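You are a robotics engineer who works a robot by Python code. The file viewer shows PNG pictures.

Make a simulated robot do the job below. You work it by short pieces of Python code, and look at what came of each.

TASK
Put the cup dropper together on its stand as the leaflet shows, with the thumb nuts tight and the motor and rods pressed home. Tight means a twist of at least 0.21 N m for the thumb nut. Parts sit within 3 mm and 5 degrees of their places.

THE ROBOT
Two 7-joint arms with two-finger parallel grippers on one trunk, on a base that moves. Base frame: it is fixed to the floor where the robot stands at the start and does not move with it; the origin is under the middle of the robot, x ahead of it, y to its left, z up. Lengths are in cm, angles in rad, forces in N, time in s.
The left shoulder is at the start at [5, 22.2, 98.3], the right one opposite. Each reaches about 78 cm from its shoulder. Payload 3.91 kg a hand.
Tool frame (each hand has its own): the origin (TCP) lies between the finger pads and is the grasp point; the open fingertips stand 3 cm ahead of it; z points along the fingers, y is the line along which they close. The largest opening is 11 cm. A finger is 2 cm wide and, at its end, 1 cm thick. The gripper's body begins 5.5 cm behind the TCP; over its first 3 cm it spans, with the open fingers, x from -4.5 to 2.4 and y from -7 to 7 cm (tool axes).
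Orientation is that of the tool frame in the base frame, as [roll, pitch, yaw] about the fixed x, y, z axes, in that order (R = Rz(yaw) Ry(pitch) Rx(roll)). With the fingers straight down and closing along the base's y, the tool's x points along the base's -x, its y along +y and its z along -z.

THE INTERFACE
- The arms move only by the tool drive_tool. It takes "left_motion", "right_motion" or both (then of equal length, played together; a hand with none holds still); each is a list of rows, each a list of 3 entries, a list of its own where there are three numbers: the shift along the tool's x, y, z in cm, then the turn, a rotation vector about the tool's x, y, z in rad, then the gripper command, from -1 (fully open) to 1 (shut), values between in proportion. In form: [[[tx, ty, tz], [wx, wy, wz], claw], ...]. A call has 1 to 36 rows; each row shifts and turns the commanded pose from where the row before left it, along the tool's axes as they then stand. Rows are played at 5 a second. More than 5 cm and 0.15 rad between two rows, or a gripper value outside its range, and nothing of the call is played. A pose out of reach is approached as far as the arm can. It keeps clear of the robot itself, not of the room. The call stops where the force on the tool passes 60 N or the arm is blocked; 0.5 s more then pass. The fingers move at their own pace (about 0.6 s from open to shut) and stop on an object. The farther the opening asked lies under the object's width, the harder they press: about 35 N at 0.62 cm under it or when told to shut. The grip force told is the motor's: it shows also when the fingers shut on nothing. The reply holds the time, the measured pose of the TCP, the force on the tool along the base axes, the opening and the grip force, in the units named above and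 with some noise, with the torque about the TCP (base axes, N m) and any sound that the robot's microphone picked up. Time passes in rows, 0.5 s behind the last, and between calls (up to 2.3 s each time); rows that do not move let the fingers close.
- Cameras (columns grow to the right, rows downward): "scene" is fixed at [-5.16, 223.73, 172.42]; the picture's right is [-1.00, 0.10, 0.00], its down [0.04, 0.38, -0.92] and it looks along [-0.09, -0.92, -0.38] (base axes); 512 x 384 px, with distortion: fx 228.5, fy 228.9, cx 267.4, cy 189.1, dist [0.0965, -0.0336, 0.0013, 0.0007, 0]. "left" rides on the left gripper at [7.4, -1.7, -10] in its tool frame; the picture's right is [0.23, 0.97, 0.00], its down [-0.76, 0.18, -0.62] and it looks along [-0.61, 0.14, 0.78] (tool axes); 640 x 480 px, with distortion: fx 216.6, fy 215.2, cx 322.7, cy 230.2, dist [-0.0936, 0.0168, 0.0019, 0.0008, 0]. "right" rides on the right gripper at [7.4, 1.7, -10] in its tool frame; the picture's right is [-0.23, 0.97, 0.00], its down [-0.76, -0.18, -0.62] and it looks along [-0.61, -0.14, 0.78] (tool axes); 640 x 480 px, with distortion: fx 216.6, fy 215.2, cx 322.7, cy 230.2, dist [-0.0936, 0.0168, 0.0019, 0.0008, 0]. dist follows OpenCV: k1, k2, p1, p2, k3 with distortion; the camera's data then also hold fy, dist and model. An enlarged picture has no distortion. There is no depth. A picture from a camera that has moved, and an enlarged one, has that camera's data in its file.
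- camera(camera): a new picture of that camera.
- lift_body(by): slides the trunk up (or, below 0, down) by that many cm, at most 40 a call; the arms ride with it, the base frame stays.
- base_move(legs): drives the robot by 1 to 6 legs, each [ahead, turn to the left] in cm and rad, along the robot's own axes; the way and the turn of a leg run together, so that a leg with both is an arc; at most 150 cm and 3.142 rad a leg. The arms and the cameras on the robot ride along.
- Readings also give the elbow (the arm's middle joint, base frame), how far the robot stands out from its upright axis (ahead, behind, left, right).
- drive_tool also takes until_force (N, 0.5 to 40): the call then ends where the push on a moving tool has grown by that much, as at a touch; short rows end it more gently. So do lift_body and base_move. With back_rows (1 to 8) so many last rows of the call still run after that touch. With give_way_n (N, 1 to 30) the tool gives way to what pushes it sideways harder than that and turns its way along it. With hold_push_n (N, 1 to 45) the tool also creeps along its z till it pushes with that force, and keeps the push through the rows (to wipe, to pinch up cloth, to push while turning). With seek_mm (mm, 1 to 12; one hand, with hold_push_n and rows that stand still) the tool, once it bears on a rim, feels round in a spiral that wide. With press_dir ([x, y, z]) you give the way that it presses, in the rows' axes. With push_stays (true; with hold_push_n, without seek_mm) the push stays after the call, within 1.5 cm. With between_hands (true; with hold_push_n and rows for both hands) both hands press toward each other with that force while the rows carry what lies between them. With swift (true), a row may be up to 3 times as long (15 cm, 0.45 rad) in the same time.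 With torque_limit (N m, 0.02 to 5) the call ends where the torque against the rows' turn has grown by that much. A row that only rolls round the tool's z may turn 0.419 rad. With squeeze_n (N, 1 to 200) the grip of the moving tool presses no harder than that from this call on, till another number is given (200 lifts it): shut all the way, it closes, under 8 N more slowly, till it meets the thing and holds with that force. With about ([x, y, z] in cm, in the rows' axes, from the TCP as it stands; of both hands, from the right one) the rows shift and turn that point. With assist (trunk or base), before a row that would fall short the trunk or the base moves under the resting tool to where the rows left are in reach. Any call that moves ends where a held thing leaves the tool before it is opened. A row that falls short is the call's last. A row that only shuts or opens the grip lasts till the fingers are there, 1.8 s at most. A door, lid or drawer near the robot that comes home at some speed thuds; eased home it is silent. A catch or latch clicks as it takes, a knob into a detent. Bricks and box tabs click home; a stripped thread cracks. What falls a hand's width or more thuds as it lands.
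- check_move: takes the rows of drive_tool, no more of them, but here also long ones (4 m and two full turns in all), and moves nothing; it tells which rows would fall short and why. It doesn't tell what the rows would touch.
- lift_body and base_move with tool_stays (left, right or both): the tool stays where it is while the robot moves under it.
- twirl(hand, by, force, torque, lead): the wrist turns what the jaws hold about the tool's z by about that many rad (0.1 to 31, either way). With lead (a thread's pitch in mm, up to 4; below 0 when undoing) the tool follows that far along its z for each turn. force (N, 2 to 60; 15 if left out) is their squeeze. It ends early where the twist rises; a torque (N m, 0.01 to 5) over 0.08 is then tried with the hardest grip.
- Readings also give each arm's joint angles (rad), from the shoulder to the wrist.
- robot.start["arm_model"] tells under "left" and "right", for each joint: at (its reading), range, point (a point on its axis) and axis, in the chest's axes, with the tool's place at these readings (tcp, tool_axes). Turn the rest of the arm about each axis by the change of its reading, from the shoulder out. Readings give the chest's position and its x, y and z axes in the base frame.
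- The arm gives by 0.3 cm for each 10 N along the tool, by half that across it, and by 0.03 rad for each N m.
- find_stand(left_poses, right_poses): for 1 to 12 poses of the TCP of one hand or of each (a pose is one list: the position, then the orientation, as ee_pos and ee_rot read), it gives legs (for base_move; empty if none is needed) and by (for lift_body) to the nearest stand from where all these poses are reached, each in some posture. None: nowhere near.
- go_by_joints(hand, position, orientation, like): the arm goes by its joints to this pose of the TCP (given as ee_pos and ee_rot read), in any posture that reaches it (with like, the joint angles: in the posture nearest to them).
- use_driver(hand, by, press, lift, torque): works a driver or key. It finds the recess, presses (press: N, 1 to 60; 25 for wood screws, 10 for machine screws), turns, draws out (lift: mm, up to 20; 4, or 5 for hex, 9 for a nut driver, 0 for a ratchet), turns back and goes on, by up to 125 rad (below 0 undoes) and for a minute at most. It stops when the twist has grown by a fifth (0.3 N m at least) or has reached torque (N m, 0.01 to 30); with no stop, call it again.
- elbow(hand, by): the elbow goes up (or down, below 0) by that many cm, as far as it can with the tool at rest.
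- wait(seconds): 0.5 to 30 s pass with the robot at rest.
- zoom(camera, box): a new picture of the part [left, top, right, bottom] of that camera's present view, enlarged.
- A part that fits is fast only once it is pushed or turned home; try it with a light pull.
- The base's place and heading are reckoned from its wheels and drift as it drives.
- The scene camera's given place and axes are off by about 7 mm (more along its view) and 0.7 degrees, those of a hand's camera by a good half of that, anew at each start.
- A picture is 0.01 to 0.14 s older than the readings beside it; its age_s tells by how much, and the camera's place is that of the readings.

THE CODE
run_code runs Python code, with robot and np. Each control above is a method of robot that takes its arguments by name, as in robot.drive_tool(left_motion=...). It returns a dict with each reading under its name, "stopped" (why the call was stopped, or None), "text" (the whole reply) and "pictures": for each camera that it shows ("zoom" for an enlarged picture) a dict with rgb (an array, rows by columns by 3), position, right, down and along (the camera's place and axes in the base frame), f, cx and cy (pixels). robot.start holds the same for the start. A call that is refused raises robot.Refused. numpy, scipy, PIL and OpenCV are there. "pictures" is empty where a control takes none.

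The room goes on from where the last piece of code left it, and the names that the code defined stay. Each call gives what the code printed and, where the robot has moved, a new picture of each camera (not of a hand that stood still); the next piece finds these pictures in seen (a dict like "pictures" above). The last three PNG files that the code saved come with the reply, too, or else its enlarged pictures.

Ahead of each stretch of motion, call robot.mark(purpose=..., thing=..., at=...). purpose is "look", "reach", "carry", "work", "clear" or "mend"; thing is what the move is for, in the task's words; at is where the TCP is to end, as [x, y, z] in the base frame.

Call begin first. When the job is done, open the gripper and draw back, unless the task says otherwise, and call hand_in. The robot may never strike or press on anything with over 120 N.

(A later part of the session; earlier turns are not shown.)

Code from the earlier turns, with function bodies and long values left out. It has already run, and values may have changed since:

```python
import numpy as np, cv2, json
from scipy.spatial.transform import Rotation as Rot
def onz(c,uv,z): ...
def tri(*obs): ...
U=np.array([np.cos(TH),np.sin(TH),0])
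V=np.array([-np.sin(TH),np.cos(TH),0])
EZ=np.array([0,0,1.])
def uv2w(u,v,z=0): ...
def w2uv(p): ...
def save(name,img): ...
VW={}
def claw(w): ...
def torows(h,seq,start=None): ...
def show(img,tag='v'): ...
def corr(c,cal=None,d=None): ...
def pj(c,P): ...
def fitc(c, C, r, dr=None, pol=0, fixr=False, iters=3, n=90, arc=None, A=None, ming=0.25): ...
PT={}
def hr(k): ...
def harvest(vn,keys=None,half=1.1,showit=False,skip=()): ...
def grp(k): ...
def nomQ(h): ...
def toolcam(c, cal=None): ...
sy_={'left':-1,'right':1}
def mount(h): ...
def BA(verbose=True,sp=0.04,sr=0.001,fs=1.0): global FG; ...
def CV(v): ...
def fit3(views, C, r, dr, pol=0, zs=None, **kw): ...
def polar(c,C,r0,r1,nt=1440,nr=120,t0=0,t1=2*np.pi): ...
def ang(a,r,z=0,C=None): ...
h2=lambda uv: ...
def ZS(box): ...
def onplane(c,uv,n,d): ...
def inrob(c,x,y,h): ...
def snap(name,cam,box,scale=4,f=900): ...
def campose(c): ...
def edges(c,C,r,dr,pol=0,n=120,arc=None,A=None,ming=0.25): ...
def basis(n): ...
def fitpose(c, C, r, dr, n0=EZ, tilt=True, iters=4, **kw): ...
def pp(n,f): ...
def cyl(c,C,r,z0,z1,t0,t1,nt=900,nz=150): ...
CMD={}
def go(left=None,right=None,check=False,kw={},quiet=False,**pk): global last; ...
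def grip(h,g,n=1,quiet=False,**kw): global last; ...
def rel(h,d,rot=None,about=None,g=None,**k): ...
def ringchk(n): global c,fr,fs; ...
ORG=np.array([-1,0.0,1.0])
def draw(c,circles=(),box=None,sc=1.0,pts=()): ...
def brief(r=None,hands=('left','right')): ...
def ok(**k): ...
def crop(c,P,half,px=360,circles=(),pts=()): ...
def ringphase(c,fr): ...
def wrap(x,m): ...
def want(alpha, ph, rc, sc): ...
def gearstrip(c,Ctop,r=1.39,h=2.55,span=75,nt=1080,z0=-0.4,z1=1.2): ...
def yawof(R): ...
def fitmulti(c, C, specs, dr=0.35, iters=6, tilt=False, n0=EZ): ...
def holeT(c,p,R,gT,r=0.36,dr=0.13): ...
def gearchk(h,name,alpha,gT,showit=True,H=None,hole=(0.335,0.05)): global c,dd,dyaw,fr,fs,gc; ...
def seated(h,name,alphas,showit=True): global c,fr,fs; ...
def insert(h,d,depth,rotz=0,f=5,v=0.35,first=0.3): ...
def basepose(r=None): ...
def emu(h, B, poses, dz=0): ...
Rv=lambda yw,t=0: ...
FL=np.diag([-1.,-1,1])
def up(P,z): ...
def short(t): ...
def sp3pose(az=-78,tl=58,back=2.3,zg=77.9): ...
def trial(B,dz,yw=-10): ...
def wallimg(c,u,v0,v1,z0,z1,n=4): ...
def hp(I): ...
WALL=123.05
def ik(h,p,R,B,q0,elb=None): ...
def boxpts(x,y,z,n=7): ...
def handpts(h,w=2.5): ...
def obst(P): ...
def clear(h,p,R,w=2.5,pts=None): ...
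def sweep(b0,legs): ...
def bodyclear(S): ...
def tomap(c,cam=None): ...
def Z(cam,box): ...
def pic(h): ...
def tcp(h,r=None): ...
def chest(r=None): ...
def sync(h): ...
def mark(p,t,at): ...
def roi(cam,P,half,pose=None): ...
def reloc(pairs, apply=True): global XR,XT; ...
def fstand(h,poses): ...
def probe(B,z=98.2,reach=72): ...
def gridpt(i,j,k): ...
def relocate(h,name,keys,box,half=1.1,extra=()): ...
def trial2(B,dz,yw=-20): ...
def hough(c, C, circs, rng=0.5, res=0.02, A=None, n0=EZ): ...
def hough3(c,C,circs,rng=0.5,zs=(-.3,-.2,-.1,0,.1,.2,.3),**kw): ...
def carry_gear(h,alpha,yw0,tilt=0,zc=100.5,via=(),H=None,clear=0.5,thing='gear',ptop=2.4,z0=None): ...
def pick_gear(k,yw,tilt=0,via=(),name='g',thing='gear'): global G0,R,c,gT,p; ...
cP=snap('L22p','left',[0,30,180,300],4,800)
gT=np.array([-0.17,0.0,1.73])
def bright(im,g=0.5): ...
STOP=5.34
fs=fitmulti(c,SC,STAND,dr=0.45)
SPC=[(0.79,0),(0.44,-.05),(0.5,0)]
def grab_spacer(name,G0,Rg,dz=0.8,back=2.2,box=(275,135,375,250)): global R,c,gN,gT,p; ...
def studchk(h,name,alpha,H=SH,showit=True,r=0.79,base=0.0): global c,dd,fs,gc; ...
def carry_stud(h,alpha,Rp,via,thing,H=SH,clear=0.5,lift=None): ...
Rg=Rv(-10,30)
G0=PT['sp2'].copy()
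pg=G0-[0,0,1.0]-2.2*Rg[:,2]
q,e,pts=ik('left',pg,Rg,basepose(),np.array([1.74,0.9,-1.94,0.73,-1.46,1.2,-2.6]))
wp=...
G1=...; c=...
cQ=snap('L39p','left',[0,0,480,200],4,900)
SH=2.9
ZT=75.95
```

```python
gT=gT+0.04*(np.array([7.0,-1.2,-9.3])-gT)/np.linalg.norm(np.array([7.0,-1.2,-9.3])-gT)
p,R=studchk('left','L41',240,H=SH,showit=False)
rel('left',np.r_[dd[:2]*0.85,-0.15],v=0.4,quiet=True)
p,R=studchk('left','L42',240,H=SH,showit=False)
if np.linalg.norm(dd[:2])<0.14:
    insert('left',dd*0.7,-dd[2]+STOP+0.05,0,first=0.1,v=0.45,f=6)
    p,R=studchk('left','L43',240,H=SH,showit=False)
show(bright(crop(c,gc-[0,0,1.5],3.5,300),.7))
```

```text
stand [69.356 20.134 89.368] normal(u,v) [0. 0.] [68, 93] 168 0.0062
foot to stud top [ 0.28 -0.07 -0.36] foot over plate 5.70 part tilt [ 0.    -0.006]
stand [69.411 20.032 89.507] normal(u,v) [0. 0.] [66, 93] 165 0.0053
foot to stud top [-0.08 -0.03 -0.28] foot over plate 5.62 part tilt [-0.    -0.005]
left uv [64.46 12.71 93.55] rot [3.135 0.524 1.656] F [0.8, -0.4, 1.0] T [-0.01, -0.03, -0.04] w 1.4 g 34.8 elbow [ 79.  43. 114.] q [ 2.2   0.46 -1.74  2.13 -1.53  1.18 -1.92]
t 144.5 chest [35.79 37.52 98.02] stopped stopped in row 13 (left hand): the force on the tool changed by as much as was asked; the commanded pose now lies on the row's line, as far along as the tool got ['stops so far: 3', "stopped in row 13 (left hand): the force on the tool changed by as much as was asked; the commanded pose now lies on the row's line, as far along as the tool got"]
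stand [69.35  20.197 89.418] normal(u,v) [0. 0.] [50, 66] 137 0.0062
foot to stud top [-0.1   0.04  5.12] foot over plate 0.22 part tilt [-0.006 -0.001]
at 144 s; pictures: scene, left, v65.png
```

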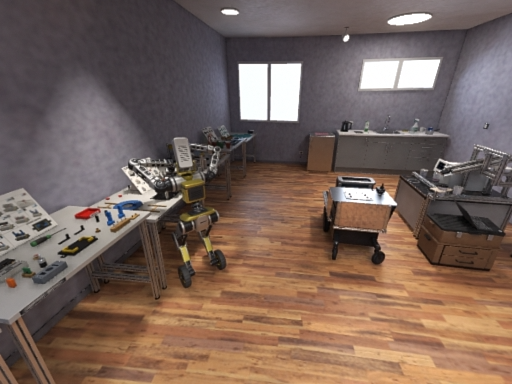

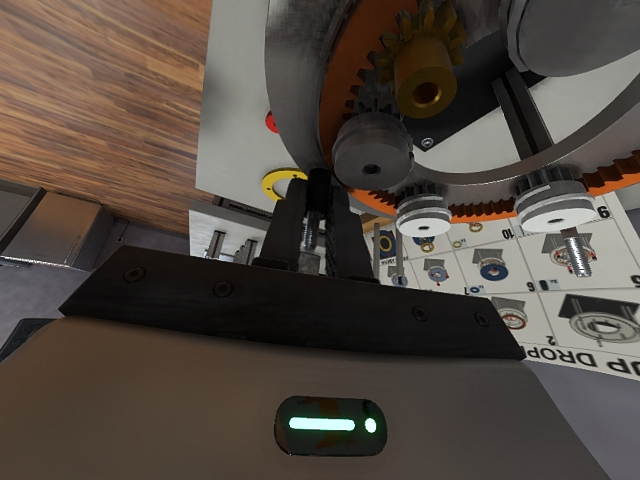

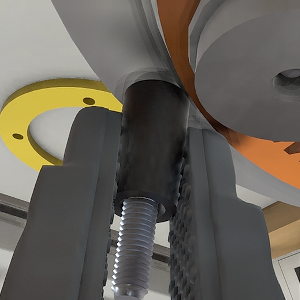

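```python
obs=[]
for cc in (cP,cQ):
    P,s0=hough(cc,PT['sp3'],SPC,0.8,0.025); obs.append((cc,pj(cc,P))); print(w2uv(P).round(2),round(s0,2))
P,res=tri(*obs); print('sp3',w2uv(P),res)
uvq=pj(cQ,uv2w(111.7,15.6,76.1)); print(uvq,cQ['rgb'].shape)
im=bright(draw(cQ,[(obs[1][0]['position']*0+onz(cQ,obs[1][1],78.85),.79,EZ,(0,255,0))],pts=[uv2w(111.7,15.6,76.1),uv2w(113.3,23,76.1),uv2w(110,15.6,82.1),uv2w(121.05,10,ZT)]),.6)
show(im[:1200,:1100])
```

```text
[117.62   9.65  78.85] 1.88
[117.8    9.48  78.85] 1.73
sp3 [117.898   9.331  78.748] [0.039 0.039]
[522.66  409.512] (1126, 2436, 3)
at 144 s; pictures: v66.png
```

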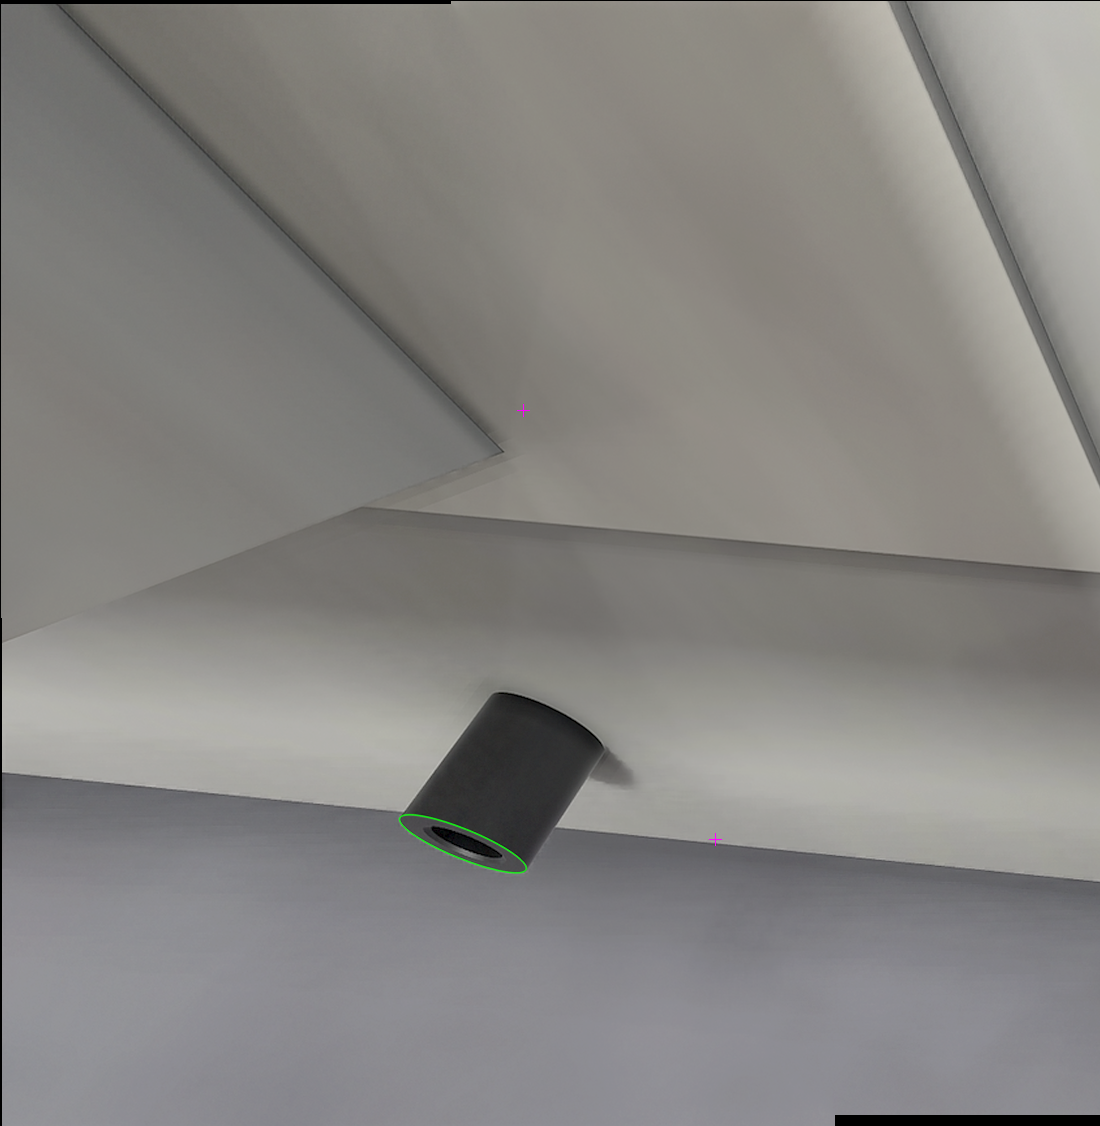

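```python
P1,res=tri((cQ,(503,452)),(cP,(258/.7,657/.7))); print('corner',w2uv(P1),res)
P1b=onz(cQ,(503,452),ZT+0.2); print(w2uv(P1b)); vp=w2uv(P1b)[1]
e1=w2uv(onplane(cQ,(0,640),V,vp)); e2=w2uv(onplane(cP,(0,750/.7),V,vp)); print('edge',e1,e2)
print('foot back edge',w2uv(onz(cQ,(700,538),ZT+.2)))
c0_=w2uv(P1b); sl=(c0_[0]-e1[0])/(e1[2]-c0_[2]); print('slope',sl)
PT['sp3']=uv2w(117.75,9.5,78.85)
def obst(P):
    Q=np.c_[P@U,P@V,P[:,2]]; u,v,z=Q.T; out={'wall':WALL-u,'table':z-np.where((u<113.6)&(v<23.2)&(u>94),ZT+.2,ZT)}
    e=np.array([109.16-94.05,102.33-76.35]); L=np.linalg.norm(e); e/=L; s=(u-94.05)*e[0]+(z-76.35)*e[1]; t=(u-94.05)*e[1]-(z-76.35)*e[0]
    dv=np.maximum(np.maximum(v-23.15,-18.9-v),0)
    out['board']=np.sqrt(np.maximum(np.maximum(-s,s-L),0)**2+np.maximum(np.abs(t-.15)-.15,0)**2+dv**2)
    db=((u-c0_[0])+(z-c0_[2])*sl)/np.hypot(1,sl); m=np.c_[db,v-vp,-t]; out['prop']=np.where(m.max(1)>0,np.linalg.norm(np.maximum(m,0),axis=1),m.max(1))
    return out
def handpts(h,w=2.5):
    s=sy_[h]
    return {'finger':np.vstack([boxpts((-1,1),(w/2,w/2+1),(0,3),4),boxpts((-1,1),(-w/2-1,-w/2),(0,3),4),boxpts((-1.1,1.1),(-w/2-1.7,w/2+1.7),(-5.5,0),4)]),
            'body':boxpts((-4.5,2.4),(-5.3,5.3),(-11,-5.5),15),'cam':boxpts((6,10.3),(s*1.7-1.8,s*1.7+1.8),(-13,-9.2),4),'wrist':boxpts((-3.3,3.3),(-3.3,3.3),(-22,-11),5)}
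B4=(34.8,38.2,-1.3,94)
for az in (-76,-79,-82):
  for tl,back,zg in [(55,2.3,78.0),(60,2.3,78.0),(64,2.4,78.0)]:
    p,R=sp3pose(az,tl,back,zg); q,e,pts=ik('left',p,R,B4,np.array([1.3,1.2,-1.4,0.5,-0.8,0.8,-1.0]))
    cl=clear('left',p,R,2.6); print(az,tl,'err',round(e,2),q.round(2),'reach %.1f'%np.linalg.norm(pts[5]-pts[1]),{k:v for k,v in cl.items() if k!='board'})
save('blank9.png',np.zeros((8,8,3),np.uint8))
```

```text
corner [112.335  14.643  76.005] [0.051 0.051]
[112.257  14.753  76.15 ]
edge [110.613  14.753  81.703] [110.779  14.753  81.159]
foot back edge [113.276  16.602  76.15 ]
slope 0.29620252997125834
-76 55 err 0.0 [ 1.31  1.33 -1.35  0.53 -0.73  0.94 -1.15] reach 57.6 {'wall': (1.4, 'body'), 'table': (0.8, 'finger'), 'prop': (0.4, 'body')}
-76 60 err 0.0 [ 1.21  1.36 -1.3   0.58 -0.57  0.87 -1.24] reach 57.3 {'wall': (1.5, 'body'), 'table': (0.8, 'finger'), 'prop': (0.4, 'body')}
-76 64 err 0.0 [ 1.13  1.38 -1.27  0.61 -0.42  0.83 -1.34] reach 57.1 {'wall': (1.6, 'body'), 'table': (0.9, 'finger'), 'prop': (0.4, 'body')}
-79 55 err 0.0 [ 1.35  1.24 -1.33  0.34 -0.73  1.07 -1.26] reach 58.4 {'wall': (1.1, 'body'), 'table': (0.8, 'finger'), 'prop': (0.8, 'body')}
-79 60 err 0.0 [ 1.24  1.29 -1.26  0.41 -0.6   1.   -1.32] reach 58.1 {'wall': (1.2, 'body'), 'table': (0.8, 'finger'), 'prop': (0.8, 'body')}
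-79 64 err 0.0 [ 1.15  1.31 -1.21  0.45 -0.47  0.97 -1.39] reach 58.0 {'wall': (1.3, 'body'), 'table': (0.9, 'finger'), 'prop': (0.8, 'body')}
-82 55 err 0.41 [ 1.4   1.15 -1.35  0.14 -0.71  1.18 -1.37] reach 58.7 {'wall': (0.7, 'body'), 'table': (0.8, 'finger'), 'prop': (1.2, 'body')}
-82 60 err 0.25 [ 1.33  1.16 -1.27  0.14 -0.62  1.17 -1.44] reach 58.7 {'wall': (0.8, 'body'), 'table': (0.8, 'finger'), 'prop': (1.2, 'body')}
-82 64 err 0.15 [ 1.27  1.16 -1.2   0.14 -0.56  1.16 -1.49] reach 58.7 {'wall': (0.9, 'body'), 'table': (0.9, 'finger'), 'prop': (1.3, 'body')}
at 144 s; pictures: blank9.png
```

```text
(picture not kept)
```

```python
def tofr(B,p,R,dz=0):
    b=basepose(); Q=Rot.from_euler('z',b[2]-B[2]).as_matrix(); return uv2w(b[0],b[1],-dz)+Q@(p-uv2w(B[0],B[1])),Q@R
def chk(seq,h='left'):
    return robot.check_move(**{h+'_motion':torows(h,[(p,R,0.0) for p,R in seq],CMD[h])})['text']
sync('left'); BS=(35.5,36.0,-1.25)
p3,R3=sp3pose(-79,60,2.3,78.0)
inpath=[(uv2w(105,33,86),R3),(uv2w(113.5,27,83),R3),(p3-5*R3[:,2]+[0,0,-1.2],R3),(p3,R3)]
first=[(up(CMD['left'][0],100),CMD['left'][1]),(uv2w(76,30,101),Rv(0,5))]
for name,pre in [('A',uv2w(92,34,95)),('B',uv2w(96,33,92))]:
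  for dz in (0,-4):
    P0=tofr(BS,pre,R3); print(name,dz,w2uv(P0[0]).round(0),short(chk(first+[(uv2w(86,48,98),Rv(-80,25)@FL),P0]+[tofr(BS,p,R,dz) for p,R in inpath])))
for dz in (0,-4):
    print('C',dz,short(chk([(up(CMD['left'][0],101),CMD['left'][1])]+[tofr(BS,p,R,dz) for p,R in [(uv2w(75,15,100),Rv(-40,25)),(uv2w(92,30,90),Rv(0,25)),(uv2w(100,34,87),Rv(50,10)),(uv2w(103,34,86),Rv(-80,25)@FL)]+inpath])))
save('blank10.png',np.zeros((8,8,3),np.uint8))
```

```text
A 0 [86. 64. 95.] ok
A -4 [86. 64. 95.] ok
B 0 [90. 65. 92.] ok
B -4 [90. 65. 92.] ok
C 0 r3, 4, 5, 6:j 1, 6:16.0/0.454
C -4 r3, 4, 5, 6, 7:j 1, 6:17.1/0.489
at 144 s; pictures: scene, blank10.png
```

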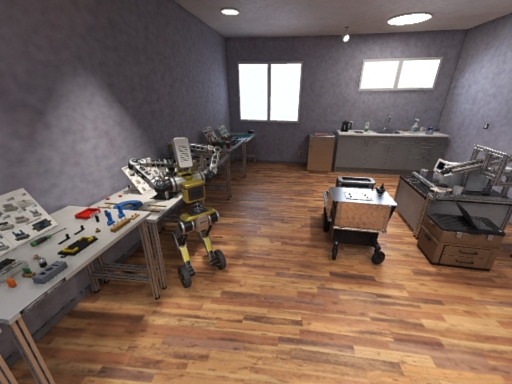

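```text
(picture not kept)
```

```python
pre=uv2w(101,35,92)
seq=first+[(uv2w(90,36,96),Rv(-79,12)@FL),(pre,R3)]+[tofr(B_,pre,R3) for B_ in [(34.75,38.2,-0.73),(34.75,38.2,-1.0),(34.75,38.2,-1.25),BS]]+[tofr(BS,pre,R3,-4)]+[tofr(BS,p,R,-4) for p,R in inpath[1:]]
t=chk(seq); print(short(t))
wp=[(p,R,claw(2.6)) for p,R in first+[(uv2w(90,36,96),Rv(-79,12)@FL),(pre,R3)]]
if 'every row' in t and ok(left=wp,rnd=4):
    mark('clear','spacer 2',up(CMD['left'][0],100)); grip('left',claw(2.4),quiet=True)
    mark('reach','spacer 3',p3); go(left=wp,rnd=4)
```

```text
ok
left uv [101.3   34.89  91.65] rot [ 3.121 -1.044 -1.624] F [-1.0, 0.5, 0.5] T [0.0, 0.01, 0.01] w 2.58 g 0.1 elbow [ 77.  70. 100.] q [ 2.18  1.5  -2.12  1.58 -0.8   0.81 -0.87]
t 152.0 chest [35.98 37.55 98.22] stopped None ['stops so far: 3']
at 152 s; pictures: scene, left
```

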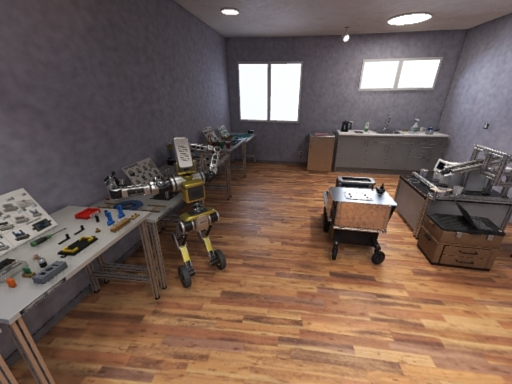

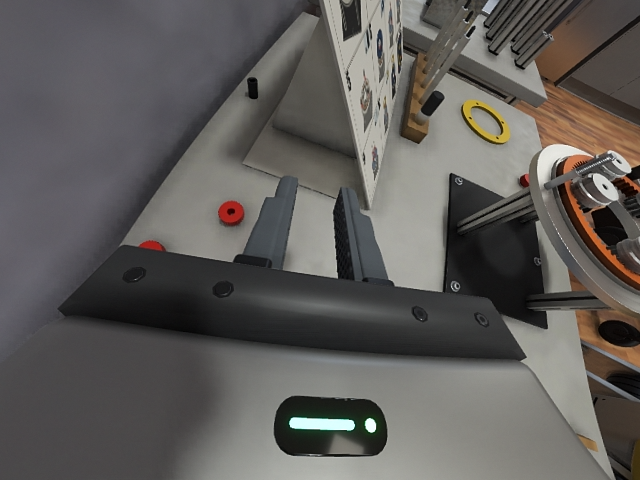

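```python
b0=basepose(); legs=[[-1.5,0.0],[0.0,float(-1.25-b0[2])],[2.3,0.0]]; S=sweep(b0,legs); print(b0,S[-1], (S[:,0]+10.25*np.cos(S[:,2])-15.4*np.sin(S[:,2]))[[0,39,50,60,70,79,-1]])
mark('reach','spacer 3',p3)
last=robot.base_move(legs=legs,tool_stays='left'); brief(hands=['left']); print(basepose()); CMD.clear()
```

```text
[35.925 37.312 -0.73  98.22 ] [35.532 36.129 -1.25 ] [53.809 52.714 53.189 53.303 53.102 52.654 53.379]
left uv [101.3   34.81  91.74] rot [ 3.135 -1.05  -1.633] F [0.2, 0.2, 0.6] T [-0.01, 0.01, 0.02] w 2.58 g 0.0 elbow [75. 60. 87.] q [ 2.16  2.33 -1.51  1.68 -1.19  1.35 -0.78]
t 158.2 chest [35.4  36.3  98.15] stopped None ['stops so far: 3']
[35.369 36.057 -1.247 98.15 ]
at 158 s; pictures: scene, right
```

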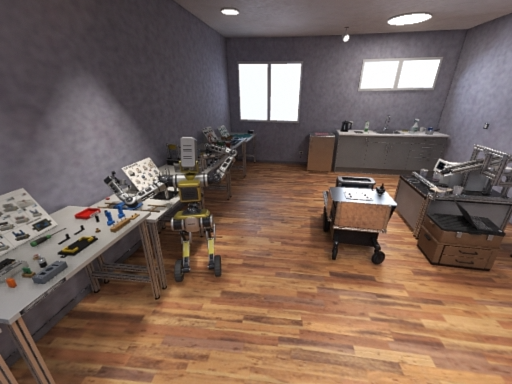

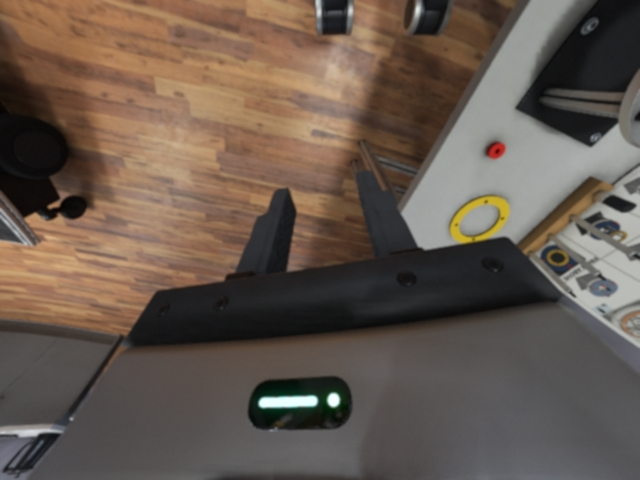

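```python
EP=3
c=relocate('left','L44',['y1','y2','y3','y4','n2'],[130,40,540,260])
P,s0=hough(c,PT['sp3'],SPC,0.8,0.025); print('sp3 seen',w2uv(P).round(2),round(s0,2))
sync('left'); q=np.array(last['left_joint angles']); p3,R3=sp3pose(-79,60,2.3,78.0)
inpath=[(uv2w(107,31,87),R3),(uv2w(114,24,83.5),R3),(p3-5*R3[:,2]+[0,0,-1.2],R3),(p3,R3)]
for p_,R_ in inpath:
    q,e,pts=ik('left',p_,R_,basepose(),q); print(w2uv(p_).round(1),round(e,2),q.round(2),'elbow',w2uv(pts[3]).round(0),clear('left',p_,R_,2.6,pts))
print(short(chk(inpath)))
```

```text
turn -0.0009 shift [-0.3  -0.22  0.  ] res [0.1  0.06 0.02 0.08 0.24]
base [35.109 35.876 -1.248 98.15 ]
sp3 seen [117.58   9.4   78.85] 1.96
[107.  31.  87.] 0.0 [ 2.25  2.18 -1.74  1.42 -1.19  1.23 -0.94] elbow [78. 57. 88.] {'wall': (11.5, 'body'), 'table': (8.7, 'finger'), 'board': (6.2, 'finger'), 'prop': (12.8, 'finger'), 'forearm': {'wall': 15.0, 'table': 8.0, 'board': 19.9, 'prop': 28.2}}
[114.   24.   83.5] 0.0 [ 2.47  1.87 -2.21  0.99 -0.98  1.07 -1.16] elbow [84. 51. 92.] {'wall': (4.5, 'body'), 'table': (5.0, 'finger'), 'board': (6.7, 'body'), 'prop': (6.1, 'finger'), 'forearm': {'wall': 8.0, 'table': 11.6, 'board': 13.8, 'prop': 21.4}}
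[116.5  15.7  80.4] 0.0 [ 1.69  1.42 -2.2   0.67 -0.01  0.89 -1.54] elbow [87. 42. 98.] {'wall': (2.0, 'body'), 'table': (2.1, 'finger'), 'board': (7.4, 'body'), 'prop': (2.3, 'finger'), 'forearm': {'wall': 5.4, 'table': 9.8, 'board': 7.3, 'prop': 13.6}}
[117.4  11.5  79.2] 0.0 [ 1.44  1.21 -2.12  0.39  0.17  0.97 -1.56] elbow [87. 36. 96.] {'wall': (1.2, 'body'), 'table': (0.8, 'finger'), 'board': (7.3, 'wrist'), 'prop': (0.8, 'body'), 'forearm': {'wall': 4.6, 'table': 8.5, 'board': 3.3, 'prop': 9.7}}
ok
at 158 s; pictures: scene, v67.png
```

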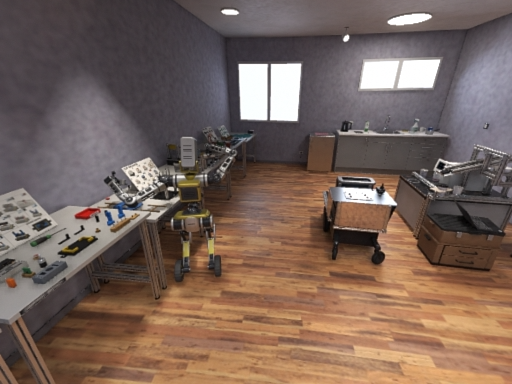

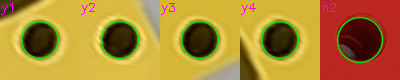

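```python
mark('reach','spacer 3',p3)
go(left=[(p_,R_,None) for p_,R_ in inpath[:2]]+[(uv2w(115.3,20.5,82),R3,None)],v=2.2,rnd=4)
c=snap('L45','left',[200,20,440,220],5,1100); p,R=campose(VW['L45']); print(w2uv(p),w2uv(CMD['left'][0]))
P,s0=hough(c,PT['sp3'],SPC,0.8,0.025); print('sp3 seen',w2uv(P).round(2),round(s0,2))
show(bright(draw(c,[(P,.79,EZ,(0,255,0)),(P-[0,0,SH],.79,EZ,(0,255,0))],pts=[uv2w(*c0_),uv2w(c0_[0]-sl*6,vp,c0_[2]+6),uv2w(c0_[0]-sl*9,vp,c0_[2]+9),uv2w(121.1,10,ZT),uv2w(121.1,16,ZT)],sc=.6),.7))
```

```text
left uv [115.57  20.39  81.94] rot [ 3.134 -1.05  -1.636] F [0.2, 0.1, 0.0] T [-0.02, -0.02, -0.03] w 2.58 g 0.0 elbow [87. 47. 96.] q [ 2.45  1.67 -2.58  0.85 -0.5   0.93 -1.36]
t 161.0 chest [35.46 36.29 98.33] stopped None ['stops so far: 3']
[115.5    20.369  82.021] [115.3  20.5  82. ]
sp3 seen [117.68   9.05  78.85] 1.89
at 161 s; pictures: scene, left, v68.png
```

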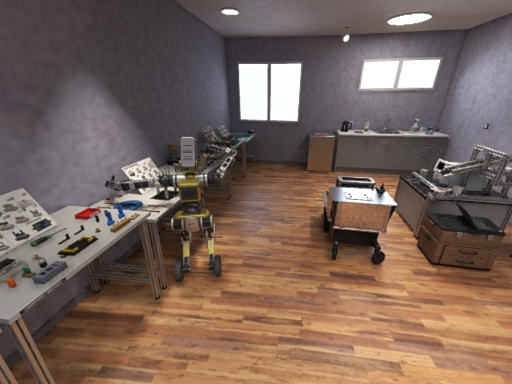

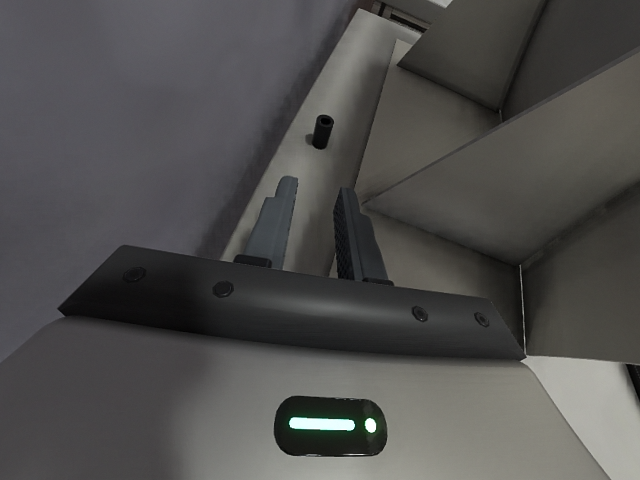

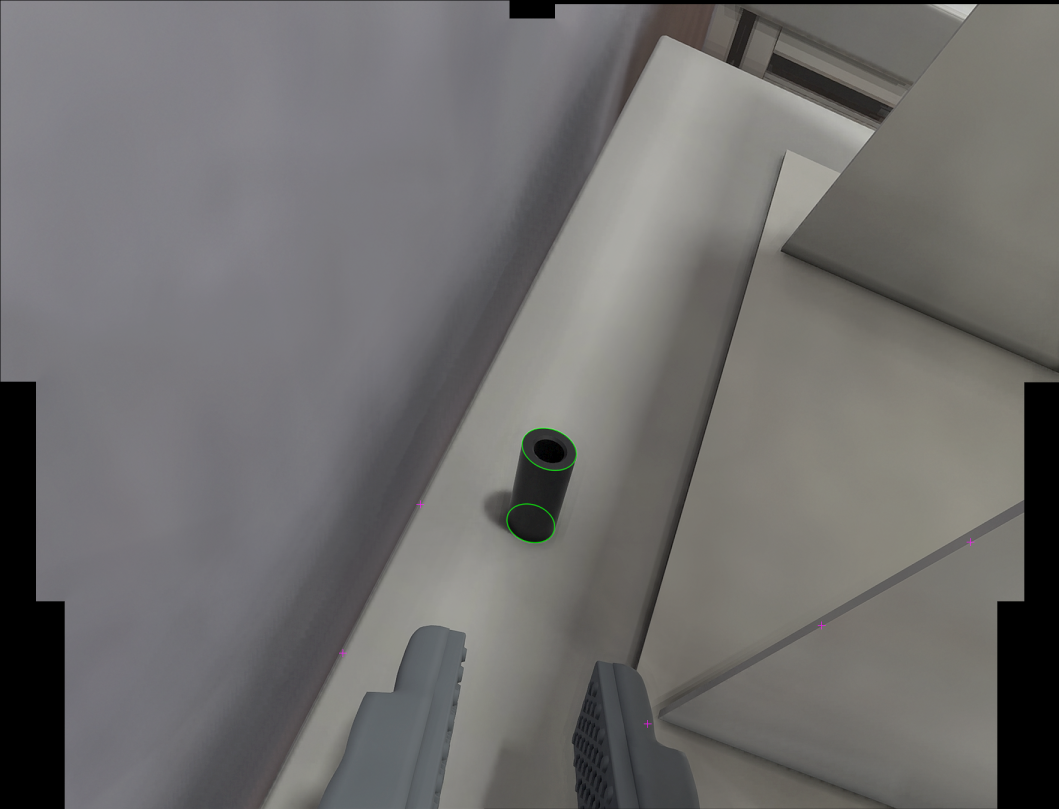

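```python
G0=P.copy(); p3c=G0-[0,0,0.85]-2.35*R3[:,2]; off=CMD['left'][0]-p
print(w2uv(p3c),w2uv(off),clear('left',p3c+0.35*V,R3,2.6))
wp=[(p3c+off-3.5*R3[:,2]-[0,0,0.8],R3,None)]
if ok(left=wp+[(p3c+off,R3,None)],v=1.0):
    go(left=wp,v=1.2,kw=dict(until_force=5))
    c=snap('L46','left',[260,90,380,230],6,1300); p,R=campose(VW['L46']); print(w2uv(p),w2uv(CMD['left'][0]))
    P,s0=hough(c,G0,SPC,0.6,0.02); print('sp3 seen',w2uv(P).round(2),round(s0,2))
    show(bright(crop(c,P-[0,0,1],3.5,300,[(P,.79,EZ,(0,255,0)),(P-[0,0,SH],.79,EZ,(0,255,0))]),.7))
```

```text
[117.287  11.048  79.175] [-0.2    0.131 -0.021] {'wall': (1.2, 'body'), 'table': (0.9, 'finger'), 'board': (7.2, 'wrist'), 'prop': (0.7, 'body')}
left uv [116.54  13.96  80.11] rot [ 3.134 -1.05  -1.636] F [-0.7, -0.1, -0.5] T [-0.04, 0.0, 0.01] w 2.58 g 0.1 elbow [88. 40. 98.] q [ 1.78  1.35 -2.46  0.65  0.2   0.89 -1.61]
t 164.1 chest [35.4  36.3  98.11] stopped None ['stops so far: 3']
[116.456  14.094  80.143] [116.508  14.154  80.104]
sp3 seen [117.62   9.17  78.85] 2.26
at 164 s; pictures: scene, left, v69.png
```

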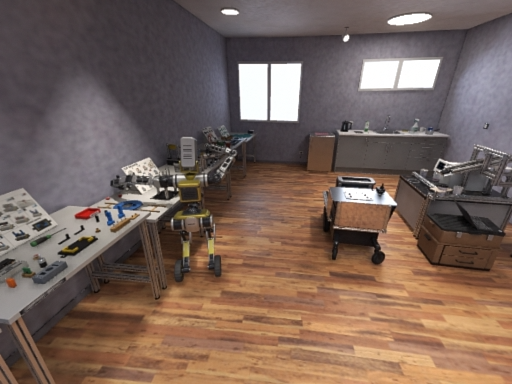

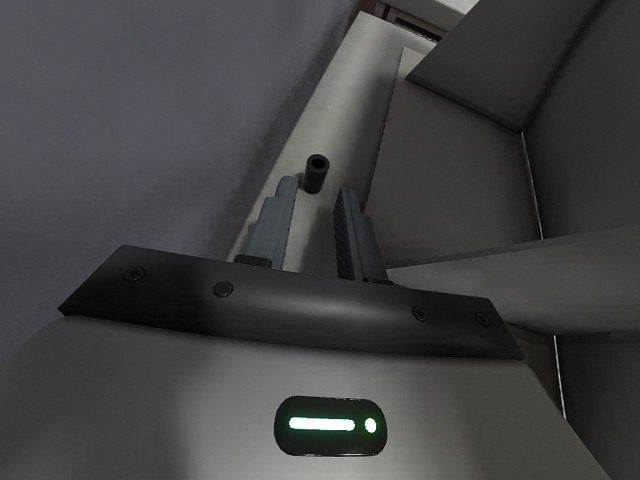

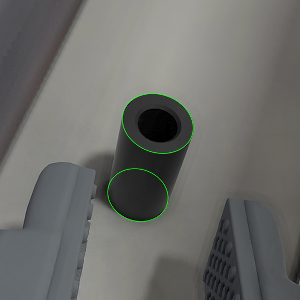

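```python
G0=P.copy(); p3c=G0-[0,0,0.9]-2.3*R3[:,2]
rel('left',p3c-p,v=0.7,kw=dict(until_force=5))
c=snap('L47','left',[270,130,380,250],6,1300); p,R=campose(VW['L47'])
P,s0=hough(c,G0,SPC,0.6,0.02); t_=R.T@(P-p); print('top in tool',t_,round(s0,2))
if not last['stopped'] and abs(t_[1])<0.3 and t_[2]<2.2:
    grip('left',1.0)
    c=snap('L48','left',[270,130,380,250],6,1300); p,R=campose(VW['L48']); P,s0=hough(c,P,SPC,0.5,0.02); gT=R.T@(P-p); gN=R.T@EZ; print('top in tool',gT,round(s0,2),p[2],tcp('left')[0][2])
show(bright(crop(c,P-[0,0,1],3,400,[(P,.79,EZ,(0,255,0)),(P-[0,0,SH],.79,EZ,(0,255,0))]),.7))
```

```text
left uv [117.4   11.09  78.96] rot [ 3.132 -1.05  -1.636] F [0.6, -0.6, 0.8] T [0.01, -0.02, 0.03] w 2.58 g 0.0 elbow [87. 35. 95.] q [ 1.46  1.19 -2.24  0.37  0.29  0.98 -1.58]
t 166.2 chest [35.44 36.32 98.05] stopped None ['stops so far: 3']
top in tool [0.77  0.067 1.844] 1.96
left uv [117.43  11.13  79.02] rot [ 3.132 -1.05  -1.626] F [0.7, -0.3, -0.2] T [0.0, -0.03, 0.0] w 1.43 g 35.9 elbow [88. 35. 96.] q [ 1.48  1.2  -2.25  0.39  0.28  0.96 -1.58]
t 166.8 chest [35.47 36.33 98.17] stopped None ['stops so far: 3']
top in tool [ 0.88  -0.018  1.66 ] 1.82 78.90870563761163 79.02
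at 167 s; pictures: scene, left, v70.png
```

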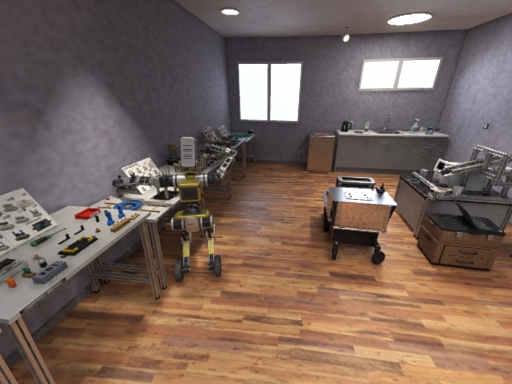

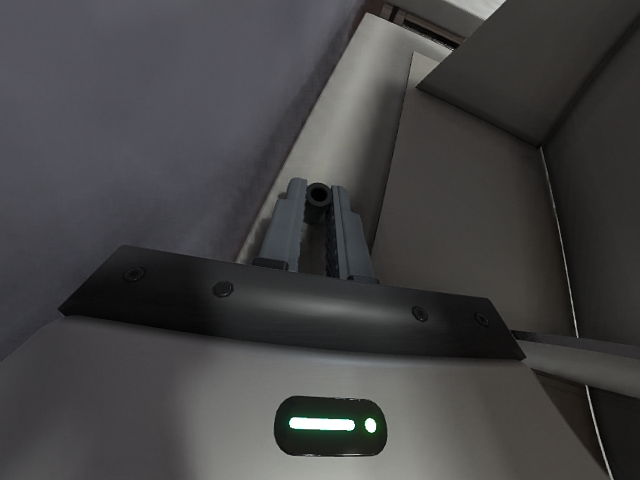

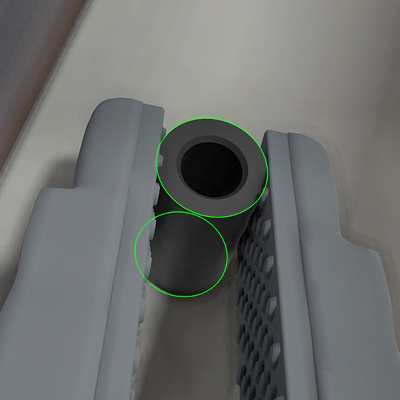

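```python
gT=np.array([0.83,0.0,1.74]); p0=CMD['left'][0]
wp=[(p0-2.5*R3[:,2]+[0,0,-0.3],R3,None),(uv2w(115.3,20.5,82),R3,None),(uv2w(113,26,84.5),R3,None),(uv2w(108,31,88.5),R3,None)]
if ok(left=wp,v=2.2):
    mark('carry','spacer 3',uv2w(79,22,95)); go(left=wp,v=2.2,rnd=3)
    if not last['stopped'] and last['left_gripper_width']>1.2:
        b0=basepose(); legs=[[-2.3,0.0],[0.0,float(-0.70-b0[2])]]; S=sweep(b0,legs); print(S[-1],(S[:,0]+10.25*np.cos(S[:,2])-15.4*np.sin(S[:,2])).max())
        last=robot.base_move(legs=legs,tool_stays='left'); brief(hands=['left']); print(basepose()); CMD.clear()
```

```text
left uv [107.96  30.83  88.58] rot [ 3.14  -1.05  -1.635] F [0.5, 0.3, 0.1] T [-0.03, -0.01, -0.02] w 1.43 g 34.9 elbow [79. 59. 97.] q [ 1.68  2.11 -1.61  1.38 -0.73  1.   -1.13]
t 169.7 chest [35.38 36.36 98.44] stopped None ['stops so far: 3']
[34.354 38.112 -0.7  ] 52.92458618413842
left uv [107.92  30.71  88.5 ] rot [ 3.14  -1.046 -1.638] F [0.1, 0.2, 0.3] T [0.02, -0.02, -0.03] w 1.43 g 35.4 elbow [81. 62. 99.] q [ 1.58  1.14 -1.58  1.07 -0.7   0.88 -1.07]
t 175.8 chest [34.71 38.44 98.19] stopped None ['stops so far: 3']
[34.39  38.002 -0.704 98.19 ]
at 176 s; pictures: scene, right, left
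```

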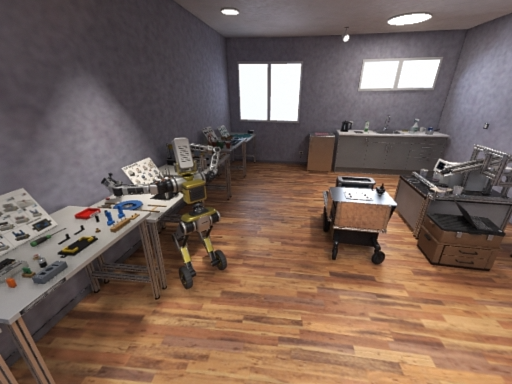

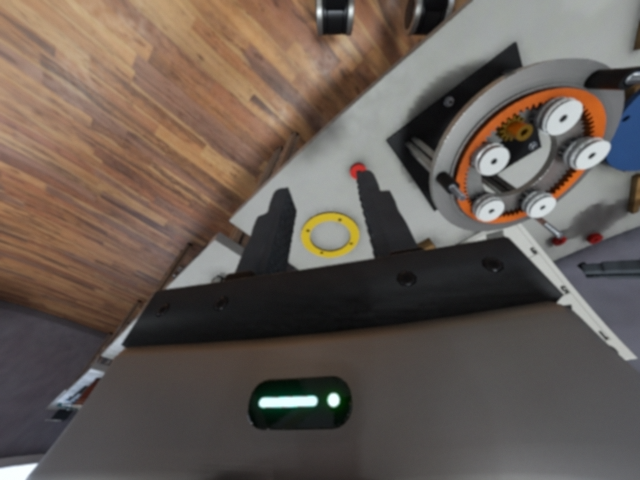

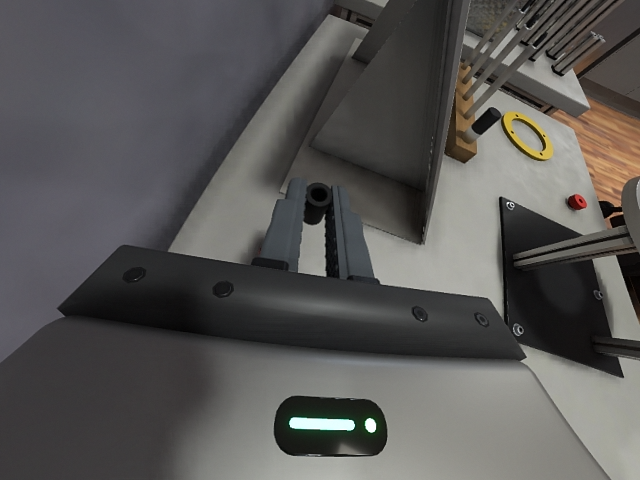

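```python
EP=4; SC=uv2w(69.45,20.17,89.38)
c=snap('R7','right',[290,30,640,270],4,900); f_=fitmulti(c,SC,[(10.75,0,0,240),(8.37,1.02,ORG,180)],dr=0.9,iters=8); pp('stand',f_)
relocate('right','R7',['y1','y2','y3','y4'],[290,30,640,270],extra=[(f_['C'],SC)]*3)
sync('left')
def carry_stud(h,alpha,Rp,via,thing,H=SH,clear=0.5,lift=None,over=1.5):
    ph_=ang(alpha,9.67,SC[2]+STOP+clear+H)-Rp@gT; p0=CMD[h][0]
    wp=([(up(p0,lift),None,None)] if lift else [])+list(via)+[(ph_+[0,0,over],Rp,None),(ph_,Rp,None)]
    if ok(**{h:wp},rnd=3):
        mark('carry',thing,ph_-[0,0,STOP+clear]); go(**{h:wp},rnd=3); return True
R3b=Rv(-90,60)@FL
if carry_stud('left',0,R3b,[(uv2w(94,33,96),R3b,None),(uv2w(83,27,100),R3b,None)],'spacer 3',H=SH):
    p,R=studchk('left','L49',0,H=SH)
```

```text
stand [69.158 20.017 89.462] normal(u,v) [0. 0.] [186, 96] 349 0.0246
turn 0.0026 shift [0.34 0.18 0.  ] res [0.02 0.02 0.02 0.01 0.03 0.02 0.01]
base [34.635 38.087 -0.701 98.19 ]
left uv [79.25 22.1  98.34] rot [-3.141 -1.048 -1.835] F [0.2, -0.4, 0.0] T [-0.03, -0.04, 0.0] w 1.43 g 35.0 elbow [ 79.  66. 102.] q [ 1.84  1.28 -1.52  2.17 -1.39  0.73  0.07]
t 178.5 chest [34.69 38.56 98.45] stopped None ['stops so far: 3']
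stand [69.505 20.061 89.312] normal(u,v) [0. 0.] [57, 98] 179 0.0076
foot to stud top [ 0.08 -0.11 -0.48] foot over plate 5.82 part tilt [-0.005 -0.003]
at 178 s; pictures: scene, left, v71.png, v72.png
```

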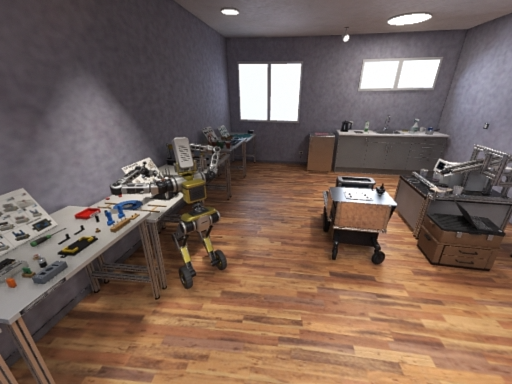

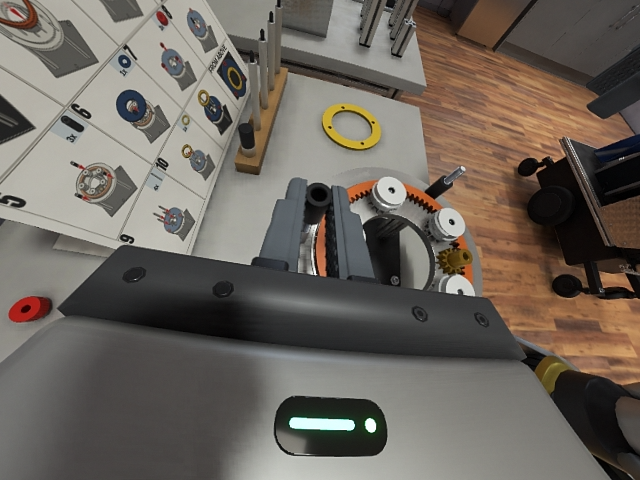

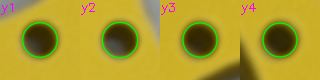

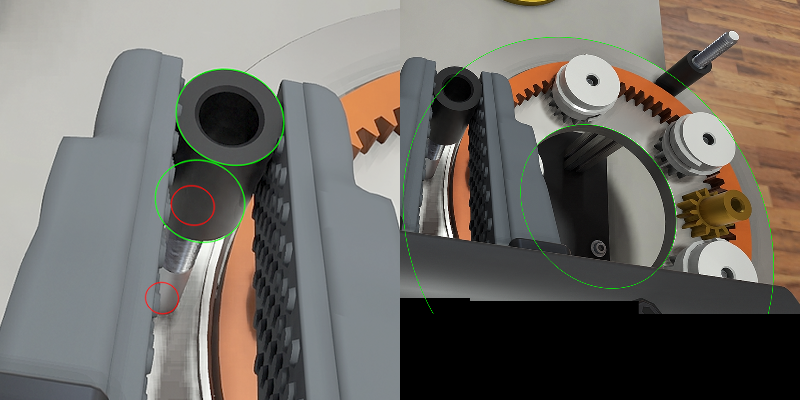

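```python
insert('left',dd*0.8,3.6,0,first=0.2,v=0.35,f=5)
p,R=studchk('left','L50',0,H=SH,showit=False); show(bright(crop(c,gc-[0,0,1.5],3.5,300),.7))
```

```text
left uv [79.42 22.08 97.66] rot [-3.141 -1.047 -1.836] F [0.3, 1.2, 0.2] T [0.03, 0.0, 0.01] w 1.43 g 34.7 elbow [ 79.  66. 101.] q [ 1.82  1.28 -1.53  2.17 -1.4   0.72  0.06]
t 179.8 chest [34.69 38.57 98.45] stopped stopped in row 4 (left hand): the force on the tool changed by as much as was asked; the commanded pose now lies on the row's line, as far along as the tool got ['stops so far: 3', "stopped in row 4 (left hand): the force on the tool changed by as much as was asked; the commanded pose now lies on the row's line, as far along as the tool got"]
stand [69.461 20.164 89.412] normal(u,v) [0. 0.] [60, 100] 181 0.0074
foot to stud top [-0.06 -0.03  0.13] foot over plate 5.21 part tilt [-0.003 -0.005]
at 180 s; pictures: scene, left, v73.png
```

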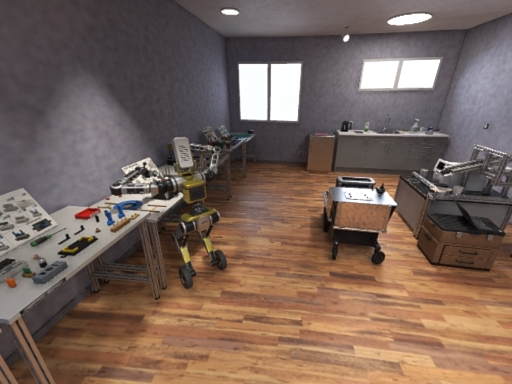

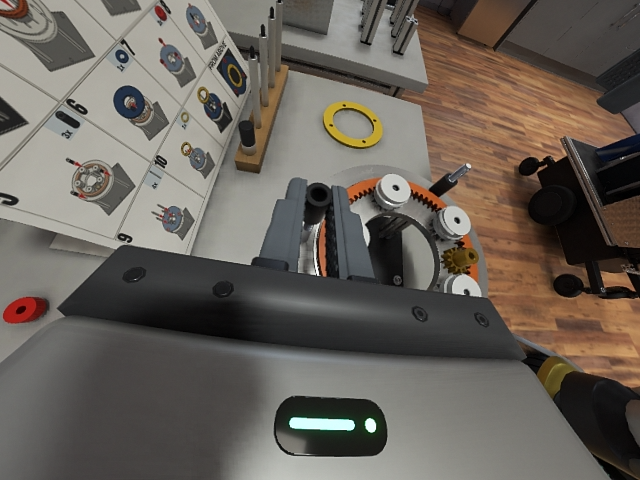

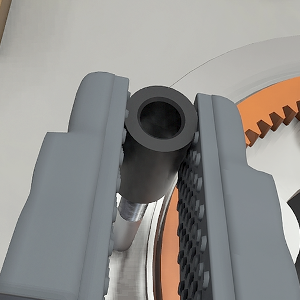

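```python
cz=snap('L50z','left',[285,170,355,260],6,1500); p,R=campose(VW['L50z'])
top=ang(0.08,9.67,fs['C'][2]+STOP,fs['C']); gc=p+R@gT; n=R@gN
ft=fitpose(cz,gc,0.795,0.06,tilt=False); print('top by size',R.T@(ft['C']-p),ft['inl'])
print('camera from spacer',w2uv(cz['position']-gc))
circ=[(gc,.795,n,(0,255,0)),(gc-SH*n,.795,n,(0,255,0))]+[(top-[0,0,z],.4,EZ,(255,0,0)) for z in (2,3.5,STOP)]
show(np.hstack([bright(crop(cz,gc-[0,0,3.5],2.8,560),.6),bright(crop(cz,gc-[0,0,3.5],2.8,560,circ),.6)]))
```

```text
top by size [ 0.798 -0.001  1.799] 80
camera from spacer [ 1.196  6.57  10.707]
at 180 s; pictures: v74.png
```

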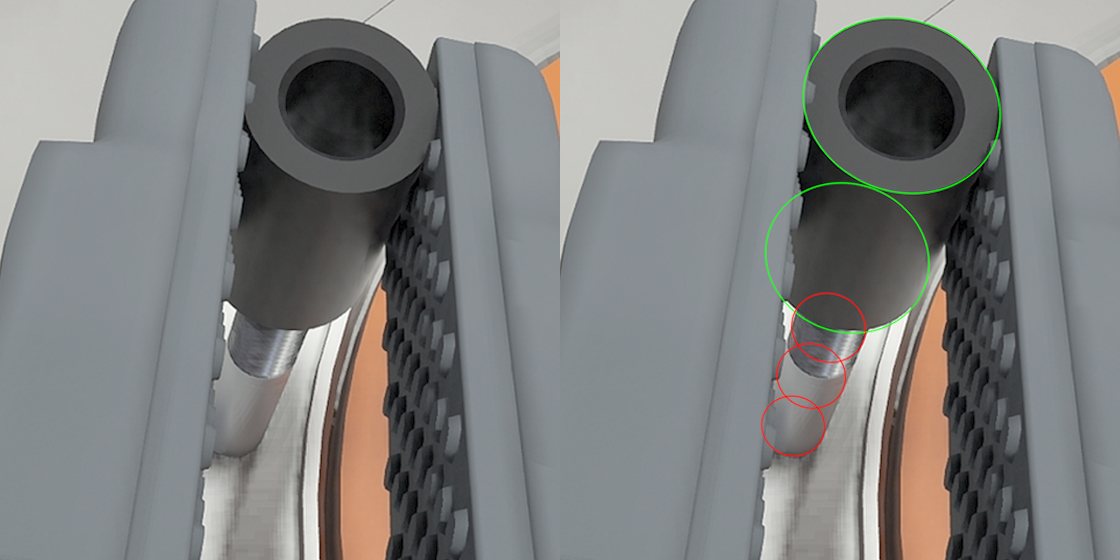

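```python
insert('left',uv2w(-0.07,-0.01),3.0,0,first=0.05,v=0.3,f=9)
p,R=studchk('left','L51',0,H=SH,showit=False); show(bright(crop(c,gc-[0,0,1.5],3.5,300),.7))
```

```text
left uv [79.31 22.12 94.71] rot [-3.139 -1.047 -1.836] F [-0.1, 0.2, 0.1] T [0.0, 0.01, 0.01] w 1.43 g 34.9 elbow [ 79.  66. 100.] q [ 1.76  1.3  -1.56  2.2  -1.47  0.65  0.06]
t 182.4 chest [34.69 38.57 98.45] stopped None ['stops so far: 3']
stand [69.666 20.19  89.415] normal(u,v) [0. 0.] [71, 107] 188 0.0061
foot to stud top [-0.05 -0.05  3.11] foot over plate 2.23 part tilt [-0.004 -0.005]
at 182 s; pictures: scene, left, v75.png
```

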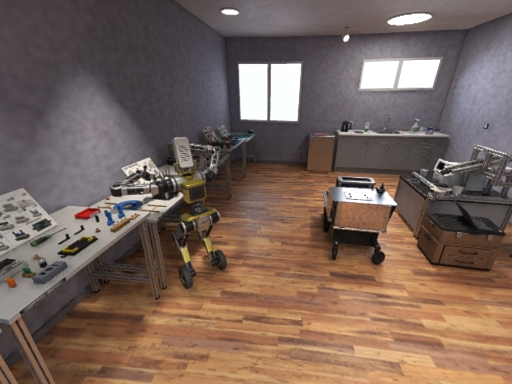

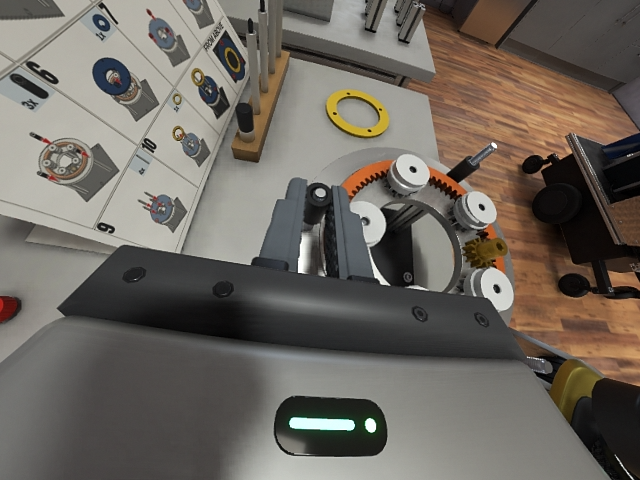

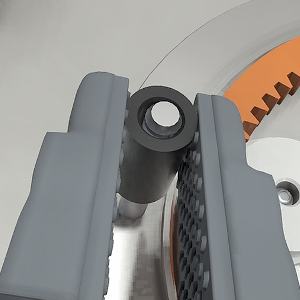

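```python
CC=np.mean([PT[k] for k in ['cH1','cH2','cH3']],0); print(w2uv(CC),[np.degrees(np.arctan2((PT[k]-CC)@V,(PT[k]-CC)@U)).round(2) for k in ['cH1','cH2','cH3','cr1','cr2','cr3','cr4']])
c1=CV('L1'); c15=corr(VW['L15']); c17=corr(VW['L17'])
a=cyl(c1,CC,4.59,-1.8,.4,0,90,nt=500,nz=220); b=cyl(c17,CC,10.755,-1.8,.4,270,320,nt=500,nz=220)
for im in (a,b):
    for z in (0,-1,-1.2): im[int((0.4-z)*100),::8]=(0,255,0)
show(np.vstack([bright(np.hstack([a,b]),.6),np.hstack([crop(c1,ang(180,6,CC[2],CC),2.5,500),crop(c15,ang(180,6,CC[2],CC),2.5,500)])]))
for a_ in (90,270):
    pg=ang(a_,7.67,CC[2]-1.0+3,CC); pl=ang(a_,7.67,95.5)
    seq=[(CMD['left'][0]+[0,0,4.5]+2*V,R3b),(up(pg,92)*0.6+up(pl,104)*.4,Rv(40)),(up(pg,88),Rv(0)),(pg,Rv(0)),(up(pg,86),Rv(0)),(up(pg*.7+pl*.3,100),Rv(0)),(up(pl,100),Rv(0)),(pl,Rv(0))]
    print(a_,short(chk(seq)))
```

```text
[87.818 50.232 78.342] [np.float64(-119.82), np.float64(120.15), np.float64(0.15), np.float64(-134.81), np.float64(135.12), np.float64(45.13), np.float64(-44.87)]
90 r3, 4, 5, 6:j 1, 6:12.1/0.506
270 ok
at 182 s; pictures: scene, v76.png
```

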